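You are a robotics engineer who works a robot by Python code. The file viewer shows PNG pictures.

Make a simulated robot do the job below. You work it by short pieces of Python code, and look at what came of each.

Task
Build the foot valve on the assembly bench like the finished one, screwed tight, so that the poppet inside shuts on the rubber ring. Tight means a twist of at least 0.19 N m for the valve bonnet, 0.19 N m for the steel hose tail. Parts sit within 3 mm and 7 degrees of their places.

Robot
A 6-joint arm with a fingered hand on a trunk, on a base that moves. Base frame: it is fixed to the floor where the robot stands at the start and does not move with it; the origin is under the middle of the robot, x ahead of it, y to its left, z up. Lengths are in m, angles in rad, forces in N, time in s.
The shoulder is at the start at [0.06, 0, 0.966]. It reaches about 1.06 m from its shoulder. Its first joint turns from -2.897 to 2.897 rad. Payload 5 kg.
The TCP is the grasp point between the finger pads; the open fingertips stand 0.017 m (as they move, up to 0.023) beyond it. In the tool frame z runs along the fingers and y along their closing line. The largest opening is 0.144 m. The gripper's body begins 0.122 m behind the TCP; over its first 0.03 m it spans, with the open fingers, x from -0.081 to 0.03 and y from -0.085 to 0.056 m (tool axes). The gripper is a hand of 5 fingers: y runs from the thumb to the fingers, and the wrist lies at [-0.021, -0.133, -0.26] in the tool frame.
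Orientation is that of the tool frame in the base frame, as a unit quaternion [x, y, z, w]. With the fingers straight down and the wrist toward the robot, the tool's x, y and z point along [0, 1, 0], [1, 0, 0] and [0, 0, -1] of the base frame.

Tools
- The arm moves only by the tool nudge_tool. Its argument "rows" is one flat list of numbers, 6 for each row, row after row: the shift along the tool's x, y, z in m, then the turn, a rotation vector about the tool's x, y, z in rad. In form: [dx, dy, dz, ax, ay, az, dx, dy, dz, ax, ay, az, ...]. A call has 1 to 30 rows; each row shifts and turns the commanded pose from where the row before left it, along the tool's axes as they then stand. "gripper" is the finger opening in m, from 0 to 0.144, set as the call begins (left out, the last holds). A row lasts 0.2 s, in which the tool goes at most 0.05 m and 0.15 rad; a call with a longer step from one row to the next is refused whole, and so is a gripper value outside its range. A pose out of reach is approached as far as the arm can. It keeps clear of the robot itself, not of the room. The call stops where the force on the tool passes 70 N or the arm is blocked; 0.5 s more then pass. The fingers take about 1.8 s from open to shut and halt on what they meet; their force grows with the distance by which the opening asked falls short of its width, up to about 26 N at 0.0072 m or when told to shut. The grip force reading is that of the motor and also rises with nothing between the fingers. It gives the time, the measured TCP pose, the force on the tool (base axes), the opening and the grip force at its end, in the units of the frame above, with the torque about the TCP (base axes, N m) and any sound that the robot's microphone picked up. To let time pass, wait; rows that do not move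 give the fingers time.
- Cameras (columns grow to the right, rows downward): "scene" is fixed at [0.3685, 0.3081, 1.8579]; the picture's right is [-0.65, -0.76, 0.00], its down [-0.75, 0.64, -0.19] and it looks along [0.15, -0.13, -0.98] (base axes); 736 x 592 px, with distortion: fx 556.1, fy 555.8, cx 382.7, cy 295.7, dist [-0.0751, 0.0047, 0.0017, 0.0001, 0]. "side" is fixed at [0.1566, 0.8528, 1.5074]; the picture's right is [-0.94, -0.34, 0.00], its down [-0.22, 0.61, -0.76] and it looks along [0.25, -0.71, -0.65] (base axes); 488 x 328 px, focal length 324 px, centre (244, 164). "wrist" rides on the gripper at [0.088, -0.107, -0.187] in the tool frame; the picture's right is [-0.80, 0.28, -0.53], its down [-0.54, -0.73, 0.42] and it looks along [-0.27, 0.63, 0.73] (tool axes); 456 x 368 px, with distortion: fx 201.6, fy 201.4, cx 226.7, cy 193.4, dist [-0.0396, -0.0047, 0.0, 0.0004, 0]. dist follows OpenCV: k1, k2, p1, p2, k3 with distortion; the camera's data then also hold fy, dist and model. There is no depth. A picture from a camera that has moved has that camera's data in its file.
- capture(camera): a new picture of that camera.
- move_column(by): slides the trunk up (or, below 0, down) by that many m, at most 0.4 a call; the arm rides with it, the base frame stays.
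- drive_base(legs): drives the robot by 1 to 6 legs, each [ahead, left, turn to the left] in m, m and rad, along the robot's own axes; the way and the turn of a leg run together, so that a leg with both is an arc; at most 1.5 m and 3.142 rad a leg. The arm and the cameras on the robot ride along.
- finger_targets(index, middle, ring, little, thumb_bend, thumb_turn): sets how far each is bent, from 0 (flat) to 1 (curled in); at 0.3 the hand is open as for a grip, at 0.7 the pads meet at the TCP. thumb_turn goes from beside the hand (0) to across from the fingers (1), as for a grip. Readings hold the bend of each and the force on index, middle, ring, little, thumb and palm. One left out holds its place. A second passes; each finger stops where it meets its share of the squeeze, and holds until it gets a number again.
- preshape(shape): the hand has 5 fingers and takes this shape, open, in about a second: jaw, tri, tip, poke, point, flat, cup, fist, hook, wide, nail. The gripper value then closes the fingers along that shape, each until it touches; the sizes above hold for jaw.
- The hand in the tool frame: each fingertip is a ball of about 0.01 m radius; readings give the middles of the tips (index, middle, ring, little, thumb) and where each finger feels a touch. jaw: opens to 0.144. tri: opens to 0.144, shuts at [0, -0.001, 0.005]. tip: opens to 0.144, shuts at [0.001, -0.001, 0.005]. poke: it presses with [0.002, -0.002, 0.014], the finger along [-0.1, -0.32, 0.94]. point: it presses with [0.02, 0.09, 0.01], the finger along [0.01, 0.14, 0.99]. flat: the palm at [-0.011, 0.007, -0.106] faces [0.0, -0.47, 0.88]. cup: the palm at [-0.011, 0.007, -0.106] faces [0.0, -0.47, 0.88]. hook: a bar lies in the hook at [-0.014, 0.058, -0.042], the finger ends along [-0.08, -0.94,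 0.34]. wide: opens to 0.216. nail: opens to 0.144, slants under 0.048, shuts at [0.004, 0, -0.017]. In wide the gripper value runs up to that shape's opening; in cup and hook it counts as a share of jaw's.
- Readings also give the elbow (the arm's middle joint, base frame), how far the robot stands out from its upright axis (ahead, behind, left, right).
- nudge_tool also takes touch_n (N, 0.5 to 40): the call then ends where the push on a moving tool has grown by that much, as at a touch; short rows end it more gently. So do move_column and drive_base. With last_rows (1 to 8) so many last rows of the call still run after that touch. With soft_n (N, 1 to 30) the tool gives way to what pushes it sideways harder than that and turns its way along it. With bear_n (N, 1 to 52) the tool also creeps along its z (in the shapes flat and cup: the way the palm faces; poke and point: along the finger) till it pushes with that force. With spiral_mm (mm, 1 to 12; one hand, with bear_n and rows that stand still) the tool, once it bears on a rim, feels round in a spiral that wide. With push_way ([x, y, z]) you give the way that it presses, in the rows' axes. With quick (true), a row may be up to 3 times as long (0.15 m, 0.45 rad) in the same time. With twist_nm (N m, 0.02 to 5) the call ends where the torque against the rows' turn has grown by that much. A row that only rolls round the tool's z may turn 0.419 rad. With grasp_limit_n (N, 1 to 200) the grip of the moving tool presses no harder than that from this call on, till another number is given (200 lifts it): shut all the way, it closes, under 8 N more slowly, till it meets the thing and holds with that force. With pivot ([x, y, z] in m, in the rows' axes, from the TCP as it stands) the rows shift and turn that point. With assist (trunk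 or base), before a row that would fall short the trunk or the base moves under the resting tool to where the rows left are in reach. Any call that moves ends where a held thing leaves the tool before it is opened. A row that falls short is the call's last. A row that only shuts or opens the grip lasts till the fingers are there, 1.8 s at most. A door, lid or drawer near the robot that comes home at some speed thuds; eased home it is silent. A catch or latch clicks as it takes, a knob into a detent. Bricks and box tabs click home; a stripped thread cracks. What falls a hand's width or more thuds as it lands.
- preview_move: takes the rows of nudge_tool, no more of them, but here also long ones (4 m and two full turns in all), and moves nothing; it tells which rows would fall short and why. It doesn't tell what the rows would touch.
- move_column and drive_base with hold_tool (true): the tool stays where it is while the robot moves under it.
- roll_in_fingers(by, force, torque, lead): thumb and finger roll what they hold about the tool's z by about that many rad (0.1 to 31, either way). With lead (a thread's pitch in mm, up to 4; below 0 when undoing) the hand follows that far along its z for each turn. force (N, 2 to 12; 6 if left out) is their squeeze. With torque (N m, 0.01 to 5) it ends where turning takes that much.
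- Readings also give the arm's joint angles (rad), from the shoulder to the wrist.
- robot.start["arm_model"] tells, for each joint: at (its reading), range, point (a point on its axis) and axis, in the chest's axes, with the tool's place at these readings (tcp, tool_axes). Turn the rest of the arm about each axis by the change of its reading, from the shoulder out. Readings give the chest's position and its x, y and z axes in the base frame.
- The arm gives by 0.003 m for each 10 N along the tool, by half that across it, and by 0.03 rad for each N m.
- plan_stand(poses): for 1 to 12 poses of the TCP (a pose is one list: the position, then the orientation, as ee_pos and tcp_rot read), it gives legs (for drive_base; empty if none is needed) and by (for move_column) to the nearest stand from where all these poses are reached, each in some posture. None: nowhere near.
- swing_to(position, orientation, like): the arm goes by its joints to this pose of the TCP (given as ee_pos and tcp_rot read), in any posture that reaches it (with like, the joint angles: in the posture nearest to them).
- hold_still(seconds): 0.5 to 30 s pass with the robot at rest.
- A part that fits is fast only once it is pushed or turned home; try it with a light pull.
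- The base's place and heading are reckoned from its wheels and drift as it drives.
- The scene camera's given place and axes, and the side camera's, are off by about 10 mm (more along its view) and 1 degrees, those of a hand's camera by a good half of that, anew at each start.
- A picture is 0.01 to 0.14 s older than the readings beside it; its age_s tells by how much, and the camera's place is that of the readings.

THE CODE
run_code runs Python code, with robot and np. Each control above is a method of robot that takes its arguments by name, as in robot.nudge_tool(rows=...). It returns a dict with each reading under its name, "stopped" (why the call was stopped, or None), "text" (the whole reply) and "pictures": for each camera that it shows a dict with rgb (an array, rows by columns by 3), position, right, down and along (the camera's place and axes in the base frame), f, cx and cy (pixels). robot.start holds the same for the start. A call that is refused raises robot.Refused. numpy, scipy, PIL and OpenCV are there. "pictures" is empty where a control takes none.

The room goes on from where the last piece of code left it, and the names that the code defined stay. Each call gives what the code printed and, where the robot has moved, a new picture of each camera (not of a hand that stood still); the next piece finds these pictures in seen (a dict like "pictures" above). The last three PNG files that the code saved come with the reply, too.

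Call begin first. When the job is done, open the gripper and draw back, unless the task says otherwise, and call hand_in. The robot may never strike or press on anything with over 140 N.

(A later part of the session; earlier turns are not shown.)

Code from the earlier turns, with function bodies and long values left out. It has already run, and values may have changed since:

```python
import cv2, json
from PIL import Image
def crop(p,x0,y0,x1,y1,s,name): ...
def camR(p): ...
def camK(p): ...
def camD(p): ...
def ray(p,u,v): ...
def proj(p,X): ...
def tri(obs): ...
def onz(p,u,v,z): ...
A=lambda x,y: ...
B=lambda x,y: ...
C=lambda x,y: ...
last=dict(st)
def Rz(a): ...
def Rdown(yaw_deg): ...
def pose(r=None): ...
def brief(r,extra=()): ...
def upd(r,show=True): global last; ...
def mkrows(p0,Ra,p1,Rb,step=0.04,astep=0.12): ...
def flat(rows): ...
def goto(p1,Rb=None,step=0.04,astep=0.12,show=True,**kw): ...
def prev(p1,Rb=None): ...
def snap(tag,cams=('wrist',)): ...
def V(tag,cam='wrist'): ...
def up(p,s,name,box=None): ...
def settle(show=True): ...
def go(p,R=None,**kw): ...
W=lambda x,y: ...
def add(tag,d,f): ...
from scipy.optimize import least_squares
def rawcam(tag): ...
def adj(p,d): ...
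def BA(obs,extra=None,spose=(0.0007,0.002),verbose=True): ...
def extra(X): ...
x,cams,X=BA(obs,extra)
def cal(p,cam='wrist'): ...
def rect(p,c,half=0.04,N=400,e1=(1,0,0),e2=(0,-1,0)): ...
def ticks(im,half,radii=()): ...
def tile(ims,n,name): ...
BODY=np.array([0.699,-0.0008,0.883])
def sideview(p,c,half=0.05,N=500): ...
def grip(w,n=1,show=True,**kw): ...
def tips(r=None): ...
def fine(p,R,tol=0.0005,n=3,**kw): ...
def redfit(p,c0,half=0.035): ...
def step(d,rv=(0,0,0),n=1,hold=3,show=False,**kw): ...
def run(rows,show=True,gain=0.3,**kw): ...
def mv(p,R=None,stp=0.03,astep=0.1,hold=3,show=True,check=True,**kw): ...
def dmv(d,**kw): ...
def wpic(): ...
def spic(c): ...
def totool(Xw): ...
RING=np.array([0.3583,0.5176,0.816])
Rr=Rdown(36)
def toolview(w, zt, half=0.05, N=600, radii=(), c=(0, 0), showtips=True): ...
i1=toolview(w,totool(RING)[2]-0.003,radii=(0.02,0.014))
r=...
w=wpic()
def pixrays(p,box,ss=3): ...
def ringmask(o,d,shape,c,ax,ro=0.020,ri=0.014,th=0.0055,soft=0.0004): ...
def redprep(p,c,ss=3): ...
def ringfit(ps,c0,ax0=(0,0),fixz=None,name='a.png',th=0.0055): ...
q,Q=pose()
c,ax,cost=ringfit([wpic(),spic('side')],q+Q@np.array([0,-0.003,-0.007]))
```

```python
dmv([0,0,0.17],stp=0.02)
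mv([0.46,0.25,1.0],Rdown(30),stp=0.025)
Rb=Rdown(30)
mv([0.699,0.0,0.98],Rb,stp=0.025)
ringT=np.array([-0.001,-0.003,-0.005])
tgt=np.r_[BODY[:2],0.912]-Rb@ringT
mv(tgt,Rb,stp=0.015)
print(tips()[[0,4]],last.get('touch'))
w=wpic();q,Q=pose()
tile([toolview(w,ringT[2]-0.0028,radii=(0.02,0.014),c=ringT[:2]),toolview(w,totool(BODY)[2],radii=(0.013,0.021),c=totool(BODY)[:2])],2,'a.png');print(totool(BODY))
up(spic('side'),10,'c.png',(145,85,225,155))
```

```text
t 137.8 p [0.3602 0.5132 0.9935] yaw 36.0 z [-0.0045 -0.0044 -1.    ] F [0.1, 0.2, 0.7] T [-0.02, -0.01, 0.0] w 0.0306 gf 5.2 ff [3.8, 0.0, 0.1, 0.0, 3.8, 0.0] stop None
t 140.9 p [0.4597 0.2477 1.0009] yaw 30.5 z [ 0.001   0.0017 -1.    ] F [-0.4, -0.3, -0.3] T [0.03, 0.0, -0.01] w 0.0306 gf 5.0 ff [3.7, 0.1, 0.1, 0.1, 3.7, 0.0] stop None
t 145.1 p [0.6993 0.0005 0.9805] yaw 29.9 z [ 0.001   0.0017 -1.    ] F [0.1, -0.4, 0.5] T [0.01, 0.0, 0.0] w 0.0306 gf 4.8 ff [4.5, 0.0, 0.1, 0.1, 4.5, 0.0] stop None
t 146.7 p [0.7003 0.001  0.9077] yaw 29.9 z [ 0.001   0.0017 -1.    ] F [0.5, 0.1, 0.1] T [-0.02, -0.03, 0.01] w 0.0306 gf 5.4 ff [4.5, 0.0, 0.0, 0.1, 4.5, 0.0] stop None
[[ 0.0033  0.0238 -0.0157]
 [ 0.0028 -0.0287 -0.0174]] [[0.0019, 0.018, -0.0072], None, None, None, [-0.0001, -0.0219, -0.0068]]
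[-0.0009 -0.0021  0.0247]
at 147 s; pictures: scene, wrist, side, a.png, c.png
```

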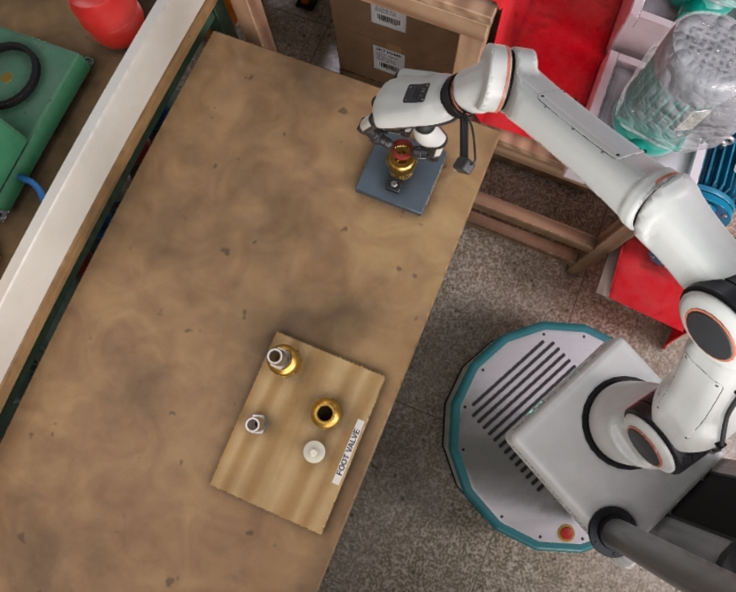

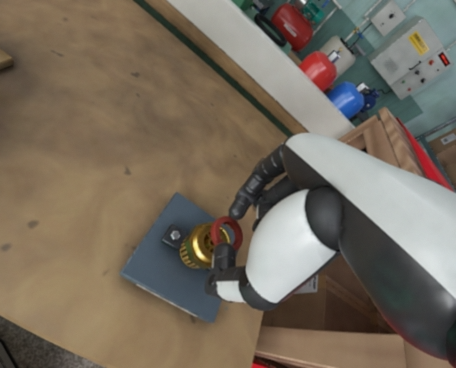

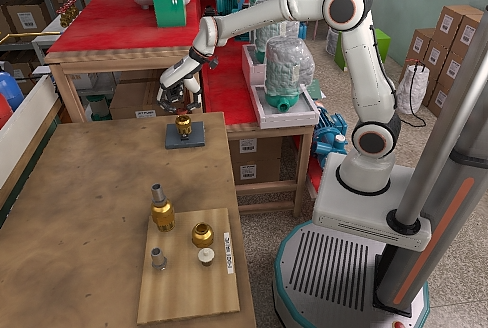

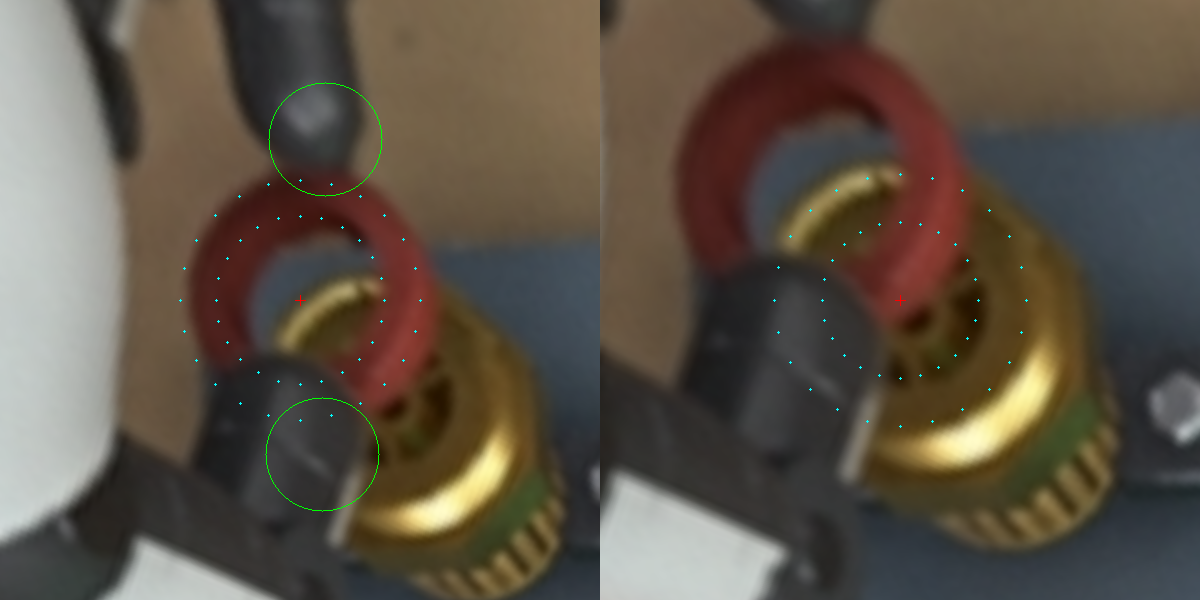

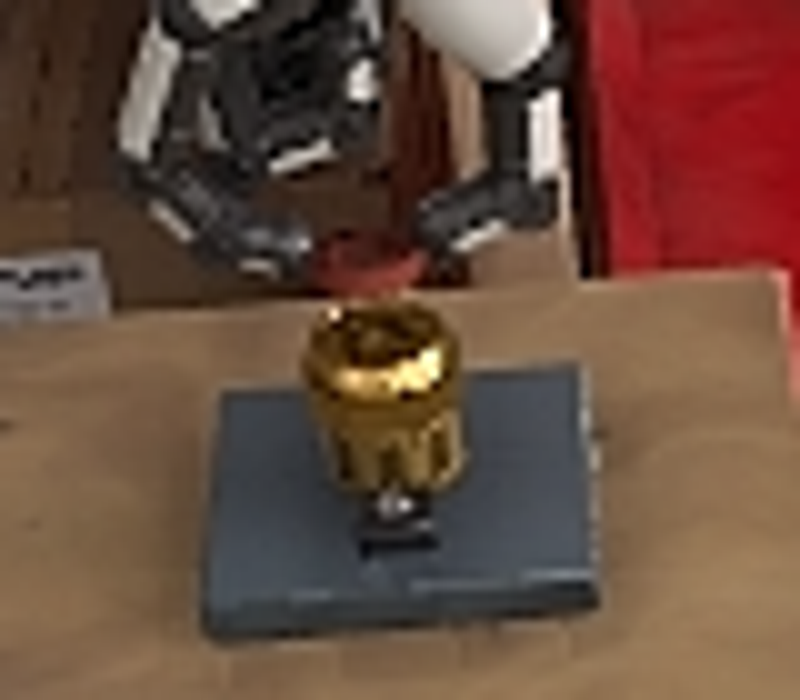

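```python
dmv([0,0,-0.018],stp=0.005,touch_n=3)
w=wpic();q,Q=pose();sc=spic('scene')
c,ax,cost=ringfit([w,sc],q+Q@ringT,name='b.png');print(c,totool(c),Q.T@ax,cost)
tile([toolview(w,ringT[2]-0.0028,radii=(0.02,0.014),c=ringT[:2]),toolview(w,totool(BODY)[2],radii=(0.013,0.021),c=totool(BODY)[:2])],2,'a.png');print(totool(BODY))
up(spic('side'),10,'c.png',(145,85,225,155))
```

```text
t 148.3 p [0.7023 0.0014 0.8905] yaw 29.9 z [ 0.001   0.0017 -1.    ] F [0.5, -0.2, 0.0] T [-0.03, 0.0, 0.01] w 0.0306 gf 5.1 ff [4.5, 0.0, 0.0, 0.0, 4.5, 0.0] stop None
[0.6989 0.0002 0.8992] [ 0.0007 -0.0035 -0.0087] [-0.1208 -0.0025 -0.9927] 161.45355539221777
[-0.0003 -0.004   0.0075]
at 148 s; pictures: scene, wrist, side, b.png, a.png, c.png
```

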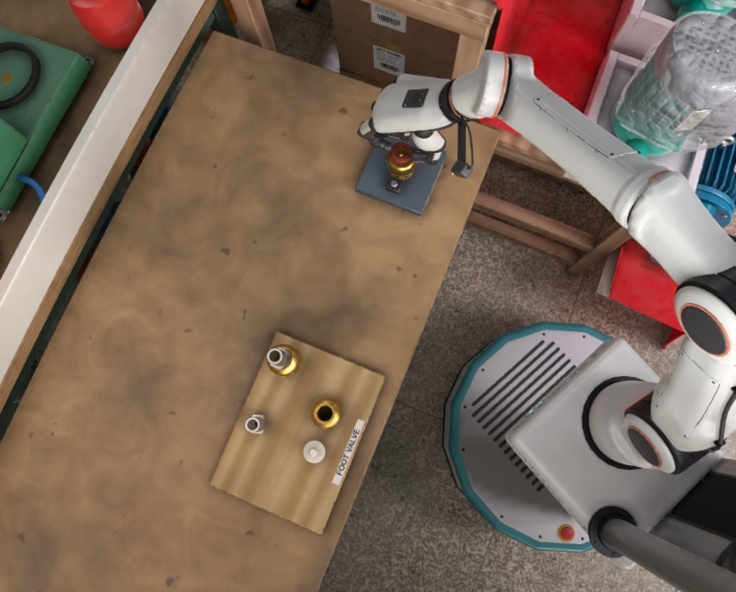

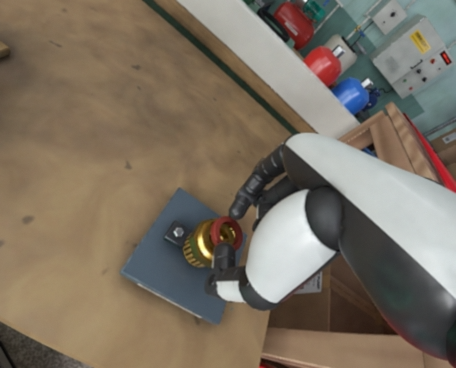

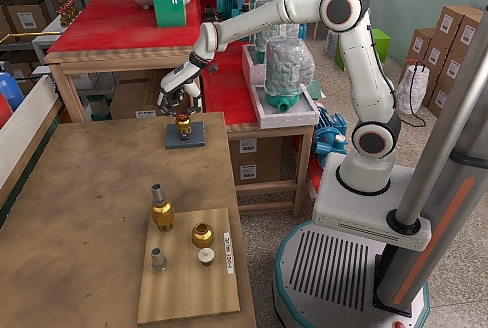

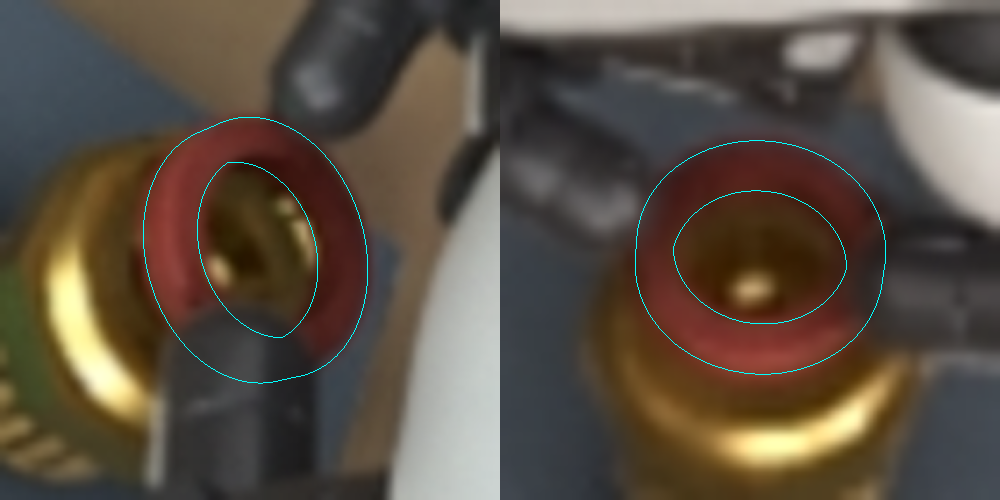

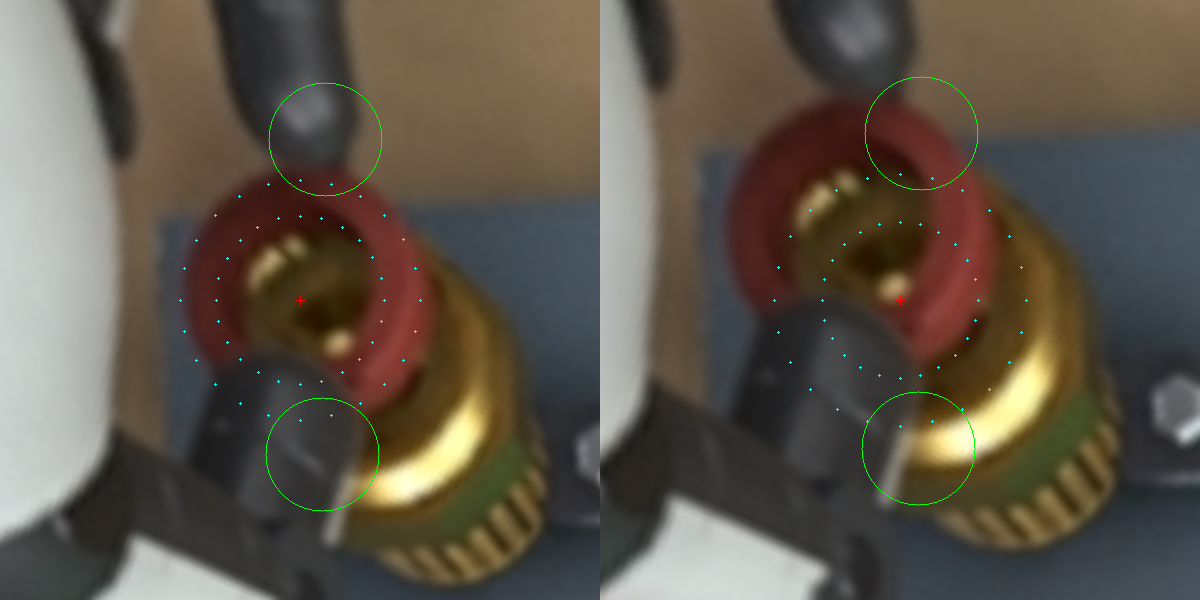

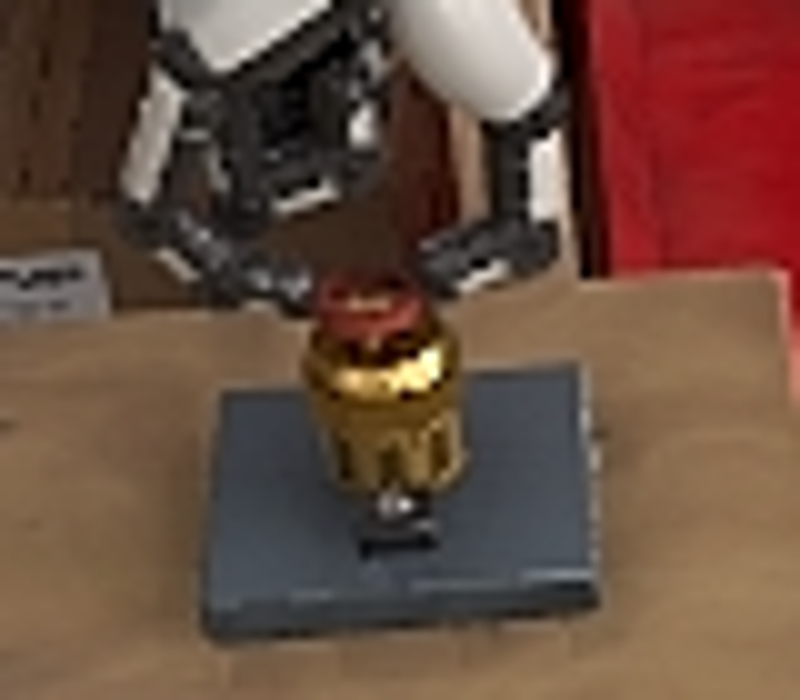

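```python
r=run([[0,0,0.001,0,0,0]]*15,touch_n=2.5)
print(tips()[[0,4]],r.get('touch'))
def ringlook():
    w=wpic();q,Q=pose();sc=spic('scene')
    c,ax,cost=ringfit([w,sc],np.r_[BODY[:2],0.888],name='b.png');print(c,totool(c),ax,cost)
    tile([toolview(w,totool(BODY)[2]-0.005,radii=(0.014,0.02,0.0245),c=totool(BODY)[:2]),ticks(rect(sc,BODY+[0,0,0.005],0.05,600),0.05,(0.014,0.02,0.0245))],2,'a.png');print(totool(BODY))
    up(spic('side'),10,'c.png',(145,85,225,155))
ringlook()
```

```text
t 151.7 p [0.7014 0.0023 0.8778] yaw 29.9 z [ 0.001   0.0017 -1.    ] F [0.1, -0.4, -0.3] T [-0.05, -0.05, -0.03] w 0.0309 gf 5.4 ff [4.7, 0.0, 0.1, 0.0, 4.3, 0.0] stop stopped in row 14: the force on the tool changed by as much as was asked; the commanded pose now lies on the row's line, as far along as the tool got
[[ 0.0033  0.0238 -0.0157]
 [ 0.0028 -0.0287 -0.0174]] [[0.0017, 0.0181, -0.0082], None, None, None, [-0.0014, -0.0216, -0.0069]]
[0.6981 0.0009 0.8862] [ 0.0004 -0.0036 -0.0084] [ 0.0751 -0.1224  0.9896] 251.06325554059555
[-0.0015 -0.0036 -0.0052]
at 152 s; pictures: scene, wrist, side, b.png, a.png, c.png
```

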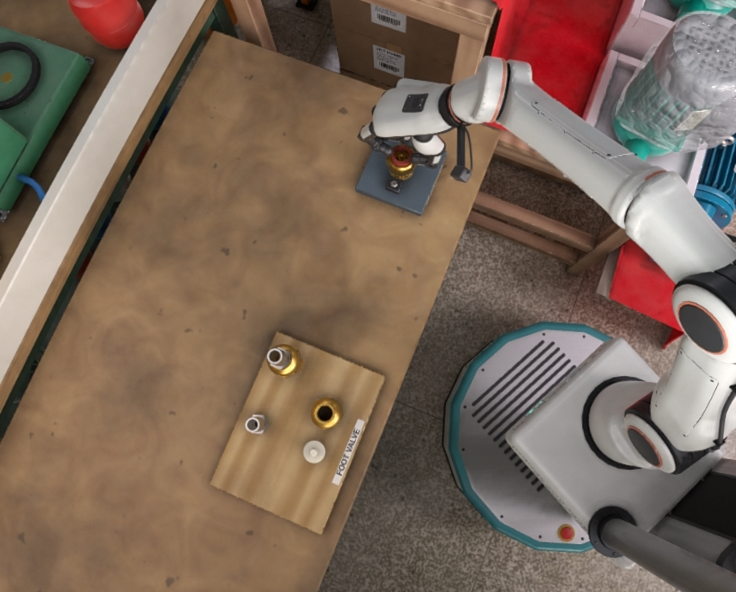

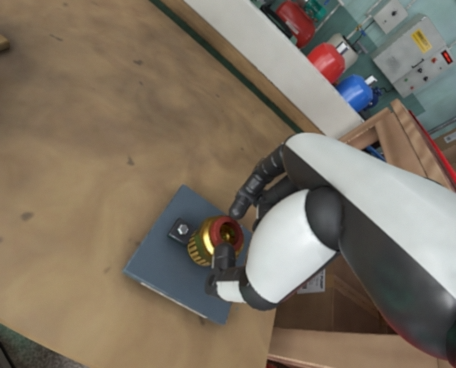

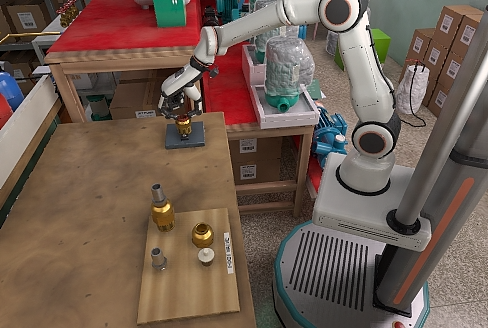

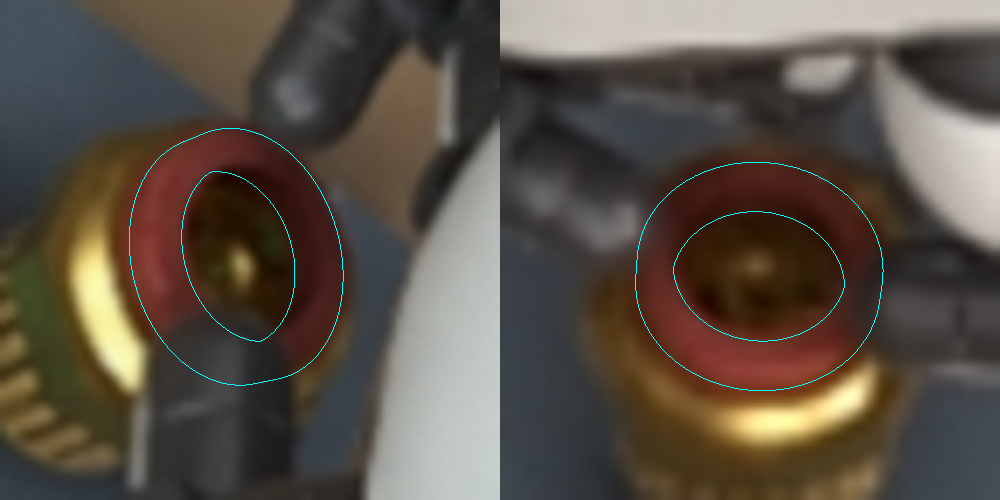

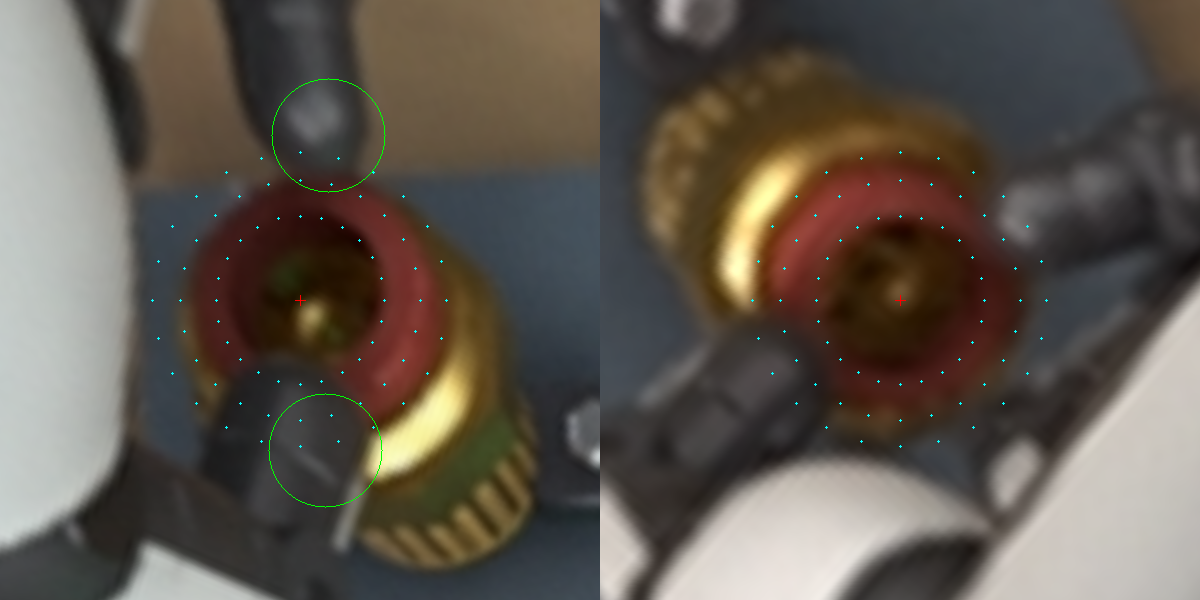

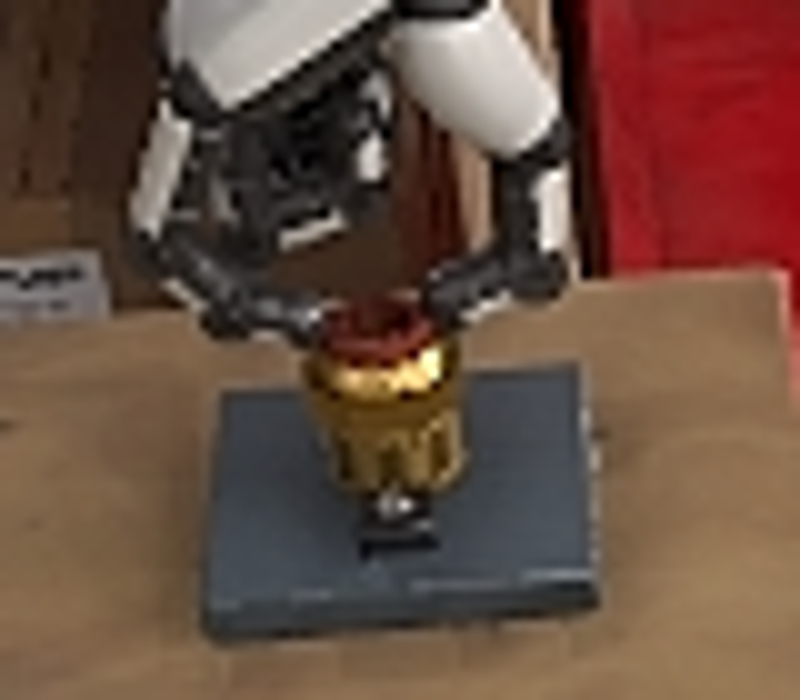

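```python
run([[-0.001,0,0,0,0,0]]+[[0]*6]*3)
r=run([[0]*6]*6,bear_n=2.5)
print(tips()[[0,4]],r.get('touch'),r.get('mean force'))
ringlook()
```

```text
t 152.5 p [0.7028 0.0004 0.8791] yaw 29.9 z [ 0.001   0.0017 -1.    ] F [-2.6, 0.2, 1.0] T [-0.05, -0.03, -0.01] w 0.0309 gf 5.3 ff [3.7, 0.1, 0.1, 0.0, 5.7, 0.0] stop None
t 153.9 p [0.7023 0.0011 0.8778] yaw 29.9 z [ 0.002   0.0035 -1.    ] F [-2.1, 1.0, 3.0] T [0.05, -0.04, 0.0] w 0.0301 gf 5.2 ff [5.1, 0.0, 0.0, 0.0, 5.6, 0.1] stop None
[[ 0.0033  0.0237 -0.0158]
 [ 0.003  -0.0305 -0.0169]] [[0.002, 0.0181, -0.0078], None, None, None, [-0.0003, -0.0219, -0.0074]] [-1.86, 0.43, 1.86]
[ 0.699  -0.0001  0.8869] [ 0.0006 -0.0035 -0.0091] [ 0.0744 -0.084   0.9937] 205.35940568640805
[ 0.     -0.0038 -0.0052]
at 154 s; pictures: scene, wrist, side, b.png, a.png, c.png
```

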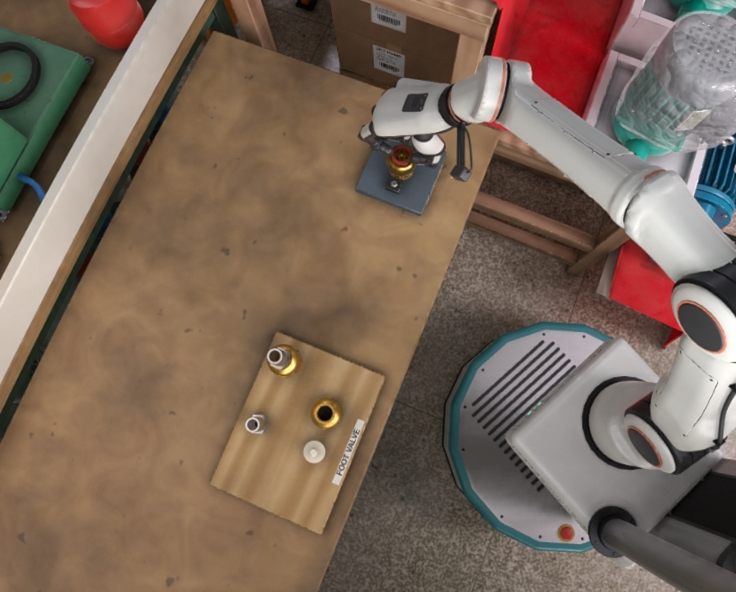

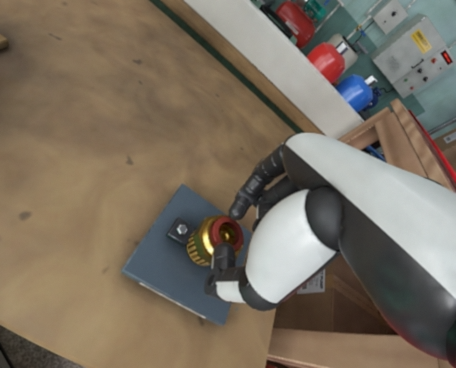

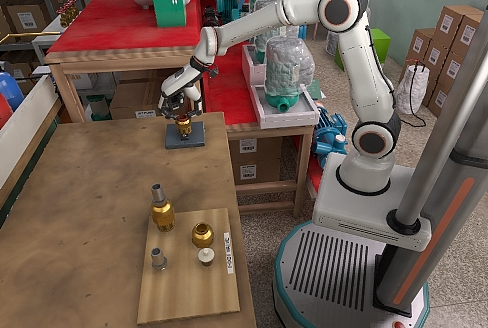

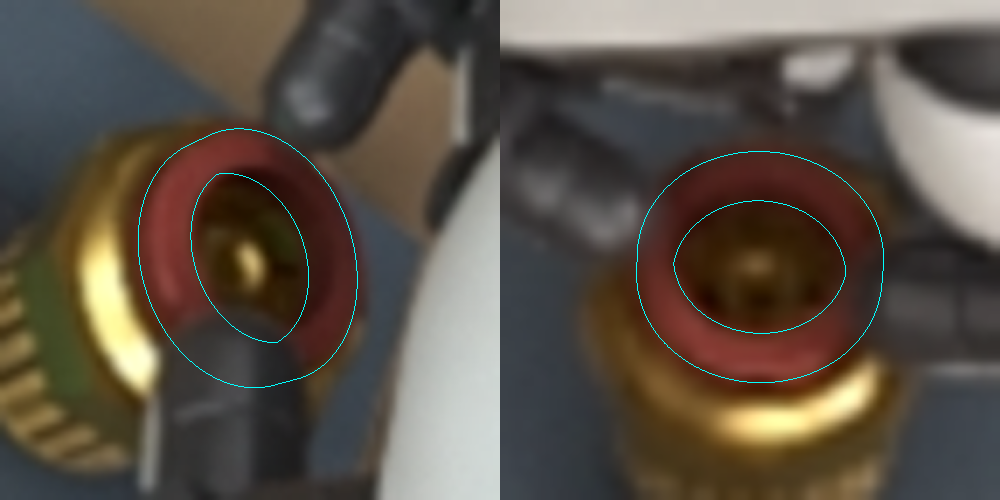

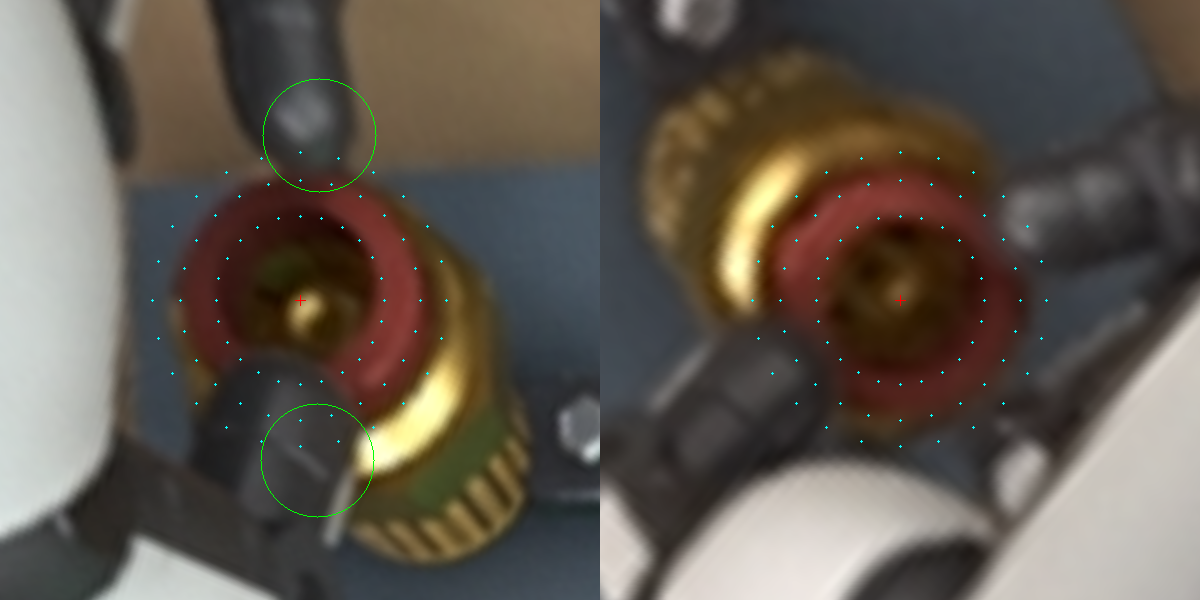

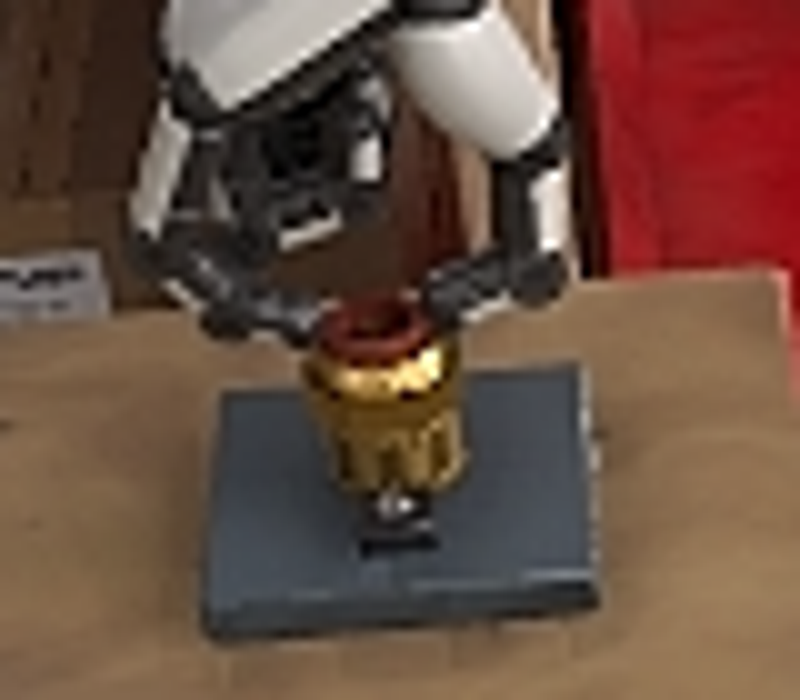

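```python
run([[0]*6]*3,gripper=0.048)
print(tips()[[0,4]],last.get('touch'))
dmv([0,0,0.012],stp=0.004)
ringlook()
```

```text
t 155.8 p [0.7022 0.0012 0.8776] yaw 29.9 z [ 0.001   0.0017 -1.    ] F [-0.1, 0.0, -0.6] T [-0.03, 0.02, 0.01] w 0.0453 gf 0.0 ff [0.1, 0.0, 0.1, 0.0, 0.0, 0.1] stop None
[[ 0.0026  0.0337 -0.0163]
 [ 0.0016 -0.0352 -0.0184]] None
t 157.3 p [0.7032 0.0001 0.8887] yaw 29.9 z [ 0.001   0.0017 -1.    ] F [-0.1, 0.2, -0.5] T [0.0, 0.02, 0.02] w 0.0453 gf 0.1 ff [0.0, 0.1, 0.1, 0.0, 0.0, 0.1] stop None
[0.6984 0.0002 0.8869] [ 0.0025 -0.0041  0.0018] [ 0.0766 -0.0888  0.9931] 209.53415267275525
[ 0.0013 -0.0041  0.0057]
at 157 s; pictures: scene, wrist, side, b.png, a.png, c.png
```

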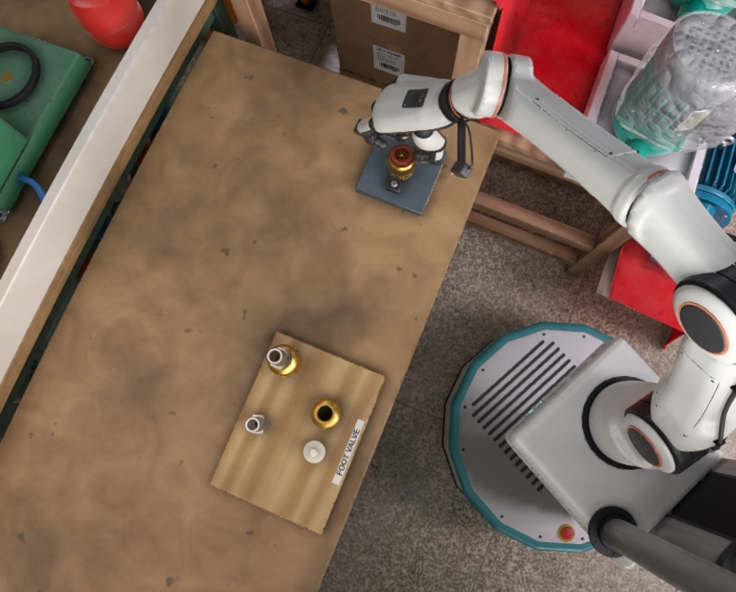

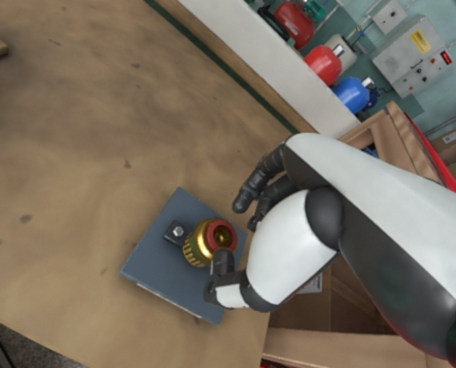

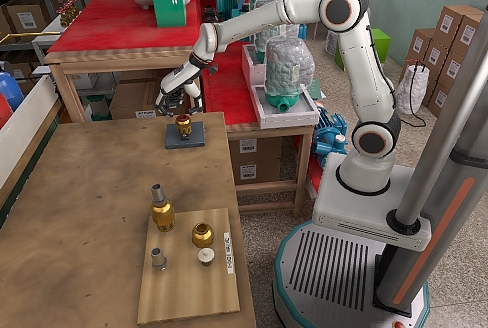

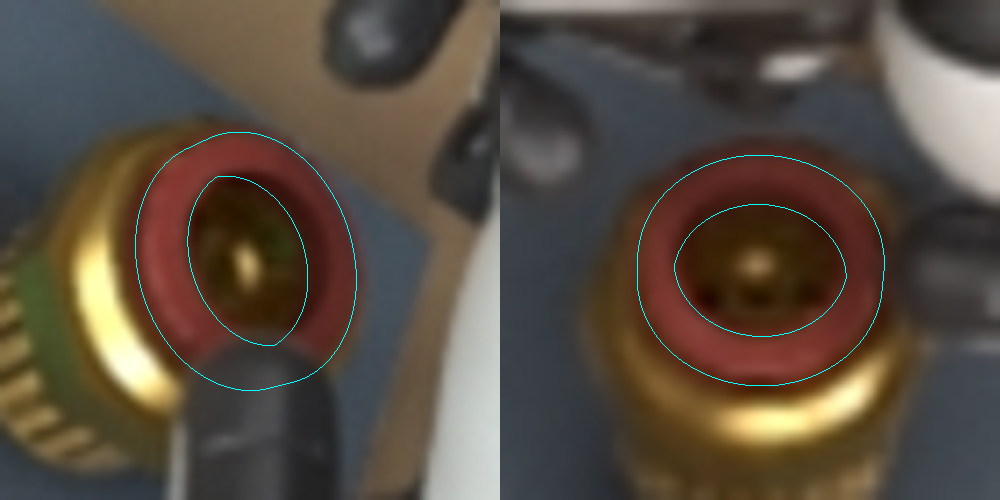

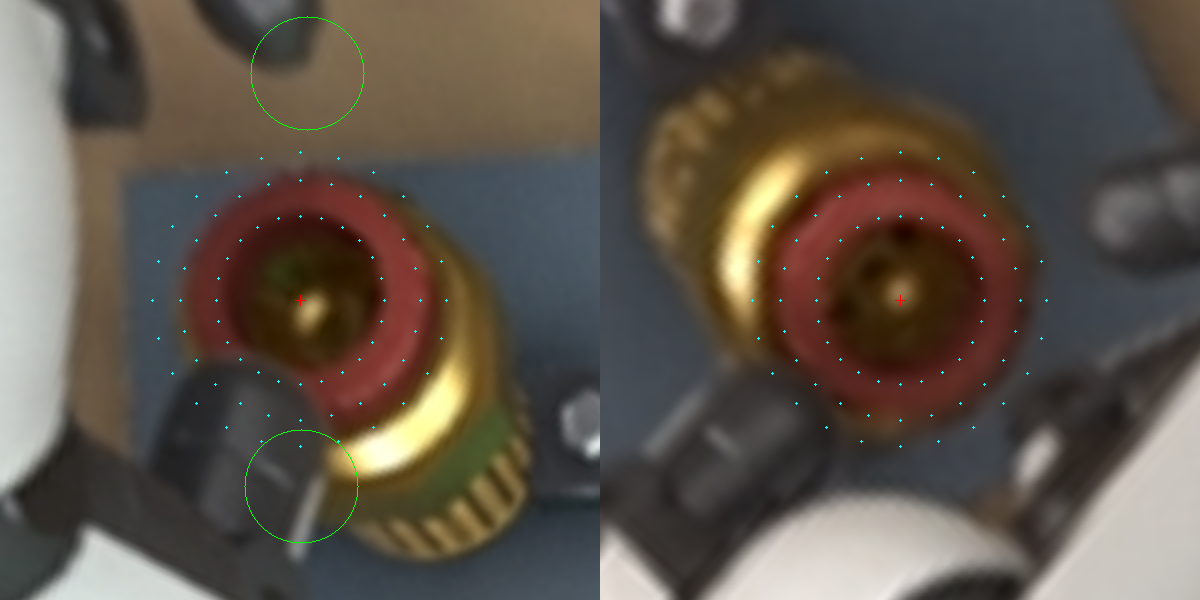

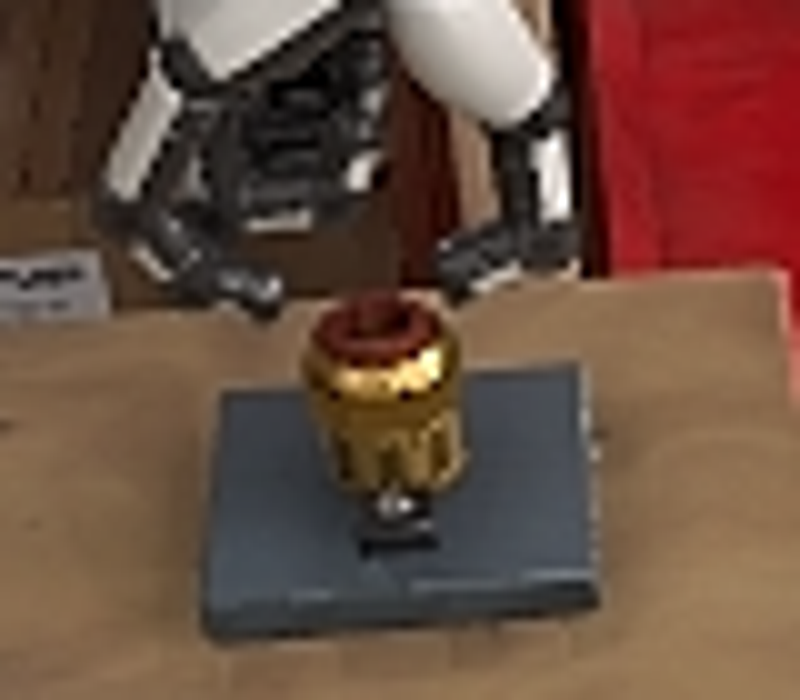

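```python
dmv([0,0,0.07])
mv([0.82,0.035,0.95],Rdown(60))
mv([0.82,0.035,0.86],Rdown(60),stp=0.02);w1=wpic()
mv([0.82,0.035,0.96],Rdown(60))
mv([0.66,0.05,0.96],Rdown(10))
mv([0.57,0.06,0.96],Rdown(-50))
mv([0.57,0.06,0.83],Rdown(-50),stp=0.02);w2=wpic()
tile([ticks(rect(w1,BODY+[0,0,0.005],0.04,600),0.04,(0.02,)),ticks(rect(cams['b3'],BODY+[0,0,0.005],0.04,600),0.04,(0.02,)),sideview(w2,np.r_[BODY[:2],0.875],0.04,600),sideview(cams['b5'],np.r_[BODY[:2],0.875],0.04,600)],2,'a.png')
print(ringfit([w1,w2],np.r_[BODY[:2],0.886],name='b.png'))
```

```text
t 158.6 p [0.7025 0.0018 0.9584] yaw 29.9 z [ 0.001   0.0017 -1.    ] F [0.6, 0.7, 0.1] T [-0.02, -0.03, 0.0] w 0.0453 gf 0.1 ff [0.0, 0.1, 0.0, 0.1, 0.0, 0.0] stop None
t 160.8 p [0.8197 0.0342 0.9489] yaw 60.1 z [-0.001  -0.0039 -1.    ] F [-1.2, -0.4, -0.3] T [0.0, 0.0, 0.0] w 0.0453 gf 0.1 ff [0.0, 0.0, 0.1, 0.2, 0.0, 0.0] stop None
t 162.5 p [0.8216 0.0343 0.8578] yaw 60.1 z [-0.003  -0.0033 -1.    ] F [0.1, 0.2, 0.0] T [-0.02, 0.02, 0.0] w 0.0453 gf 0.0 ff [0.0, 0.1, 0.0, 0.0, 0.0, 0.0] stop None
t 164.0 p [0.8213 0.0334 0.9596] yaw 60.1 z [-0.001  -0.0039 -1.    ] F [-0.3, -0.6, 0.1] T [0.01, -0.01, 0.01] w 0.0453 gf 0.1 ff [0.0, 0.0, 0.0, 0.0, 0.1, 0.0] stop None
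t 166.6 p [0.6601 0.0488 0.9598] yaw 10.3 z [ 0.0056  0.0005 -1.    ] F [0.2, -0.6, 0.3] T [0.0, 0.0, -0.04] w 0.0453 gf 0.0 ff [0.0, 0.1, 0.0, 0.0, 0.0, 0.1] stop None
t 170.3 p [0.5707 0.0625 0.9592] yaw -50.0 z [-0.0002  0.0063 -1.    ] F [0.3, 0.0, 0.7] T [-0.01, -0.04, 0.01] w 0.0453 gf 0.1 ff [0.0, 0.0, 0.0, 0.0, 0.1, 0.1] stop None
t 172.3 p [0.5704 0.0596 0.8312] yaw -50.0 z [-0.0002  0.0063 -1.    ] F [-0.1, 0.2, 0.0] T [-0.01, 0.01, 0.0] w 0.0453 gf 0.2 ff [0.0, 0.1, 0.0, 0.0, 0.0, 0.0] stop None
(array([ 0.6998, -0.001 ,  0.8856]), array([0.1436, 0.1219, 0.9821]), np.float64(1263.839210767982))
at 172 s; pictures: scene, wrist, side, a.png, b.png
```

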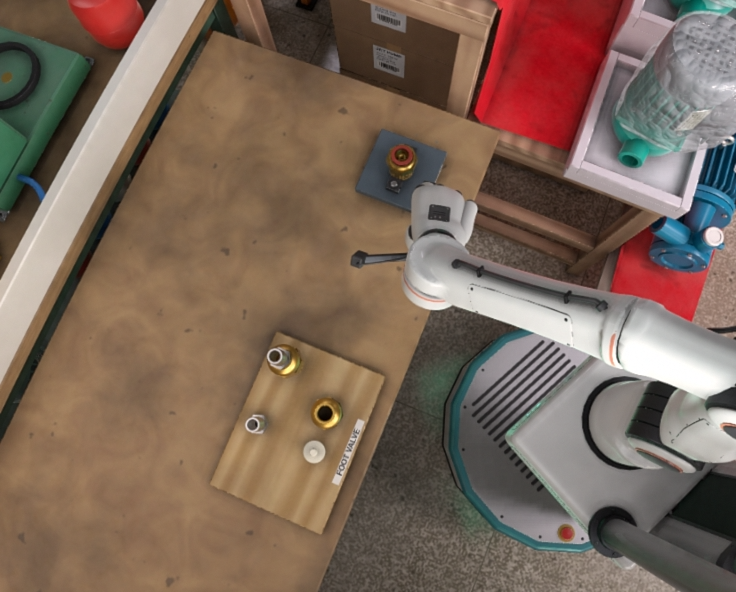

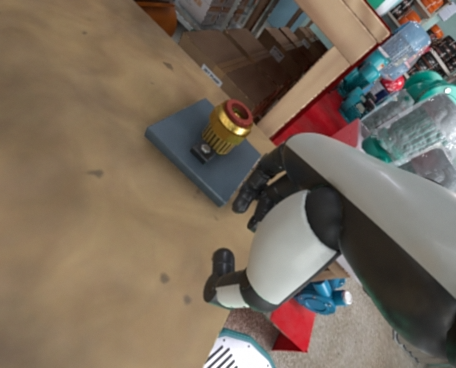

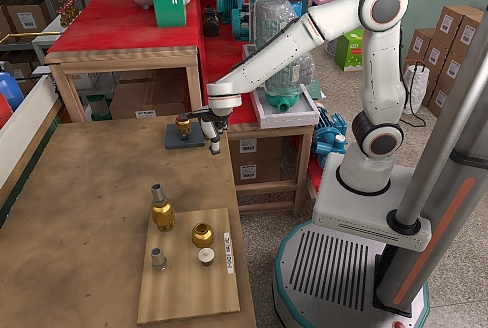

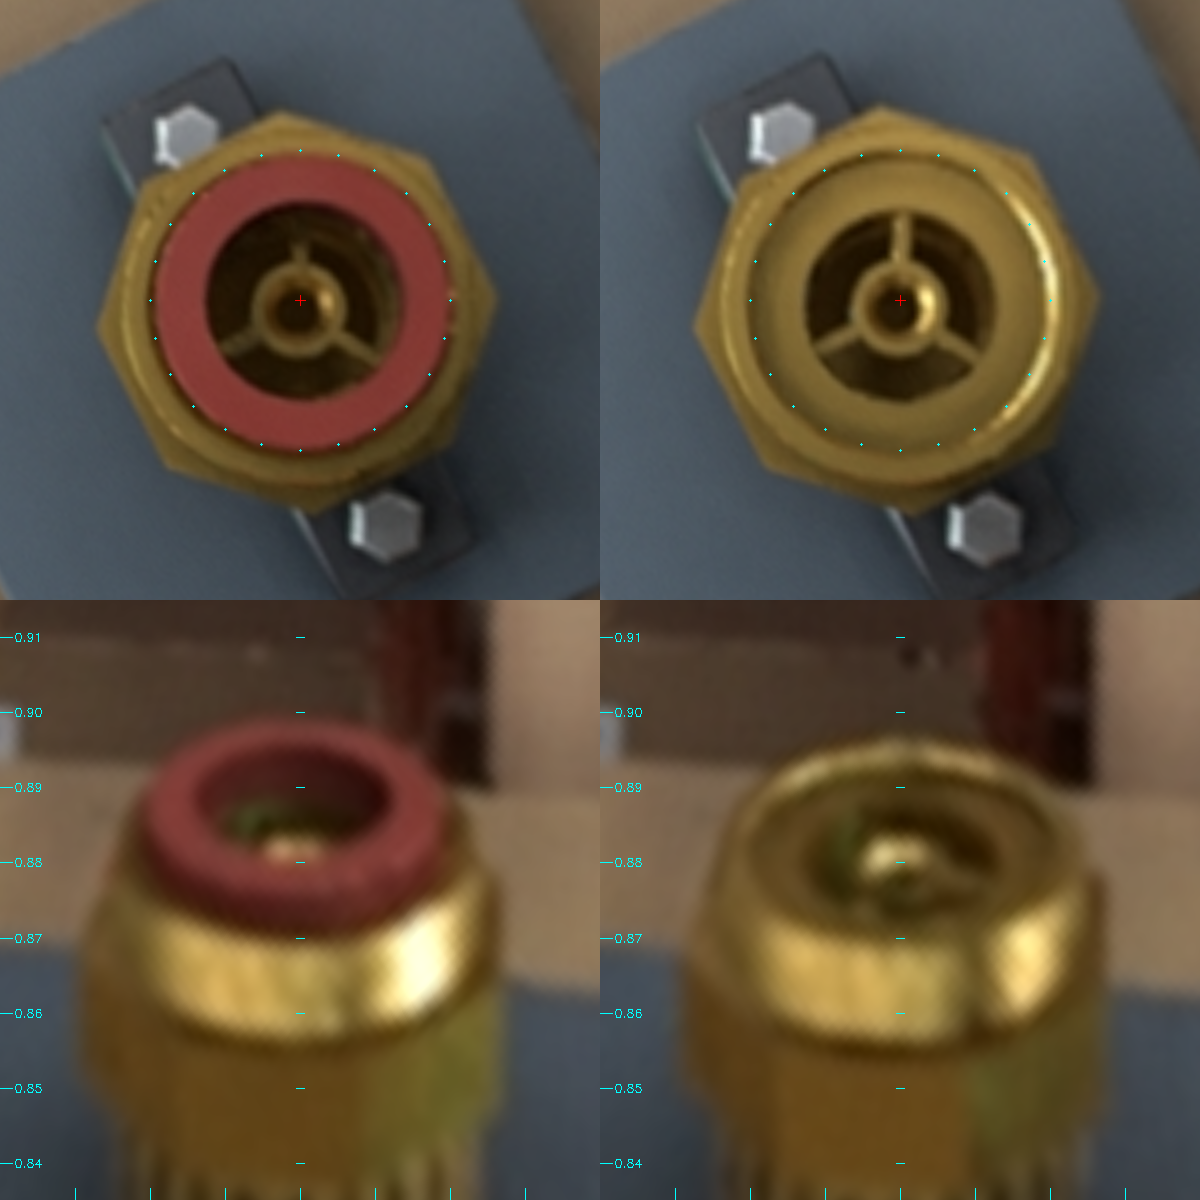

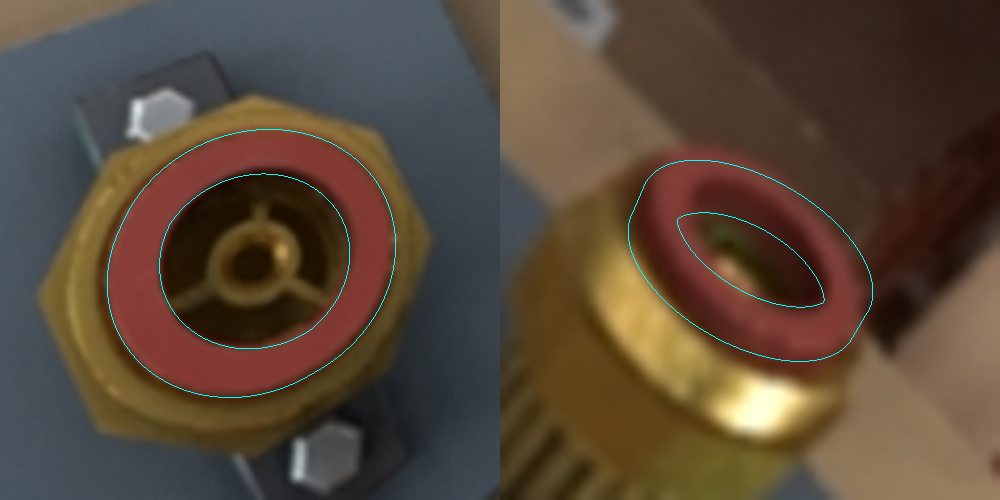

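```python
mv([0.57,0.06,1.0],Rdown(-50))
mv([0.44,0.25,1.02],Rdown(20))
upd(robot.preshape(shape='tip'),False)
run([[0]*6]*3,gripper=0.03,show=False);print(tips()[[0,4]])
POP=np.array([0.3975,0.4632,0.841]);Rp=Rdown(45)
mv([0.3975,0.4632,1.02],Rp)
mv([0.3975,0.4632,0.90],Rp,stp=0.02)
w=wpic();print(totool(POP))
tile([ticks(rect(w,POP,0.04,600),0.04,(0.0195,)),ticks(rect(w,POP+[0,0,0.017],0.04,600),0.04,(0.00625,))],2,'a.png')
```

```text
t 174.2 p [0.5681 0.0613 0.9995] yaw -50.0 z [-0.0005 -0.0044 -1.    ] F [0.8, 0.1, 0.8] T [0.0, 0.01, 0.01] w 0.0453 gf 0.1 ff [0.0, 0.0, 0.0, 0.0, 0.0, 0.0] stop None
t 177.7 p [0.4408 0.2514 1.0229] yaw 20.0 z [ 0.0007  0.0044 -1.    ] F [0.1, 1.0, -0.5] T [-0.01, 0.0, 0.01] w 0.0453 gf 0.0 ff [0.0, 0.0, 0.0, 0.1, 0.0, 0.1] stop None
[[ 0.0006  0.0243  0.0046]
 [-0.0001 -0.0271  0.0044]]
t 183.6 p [0.3967 0.4633 1.0198] yaw 44.7 z [ 0.0018 -0.0008 -1.    ] F [-0.3, -0.6, 0.7] T [-0.01, 0.01, 0.0] w 0.0318 gf 0.0 ff [0.0, 0.0, 0.0, 0.0, 0.0, 0.0] stop None
t 185.5 p [0.3962 0.4615 0.9025] yaw 45.1 z [-0.0004 -0.0063 -1.    ] F [-0.2, -1.4, -0.7] T [-0.02, 0.01, 0.03] w 0.0318 gf 0.0 ff [0.1, 0.0, 0.1, 0.0, 0.1, 0.1] stop None
[0.0005 0.0024 0.0615]
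at 186 s; pictures: scene, wrist, side, a.png
```

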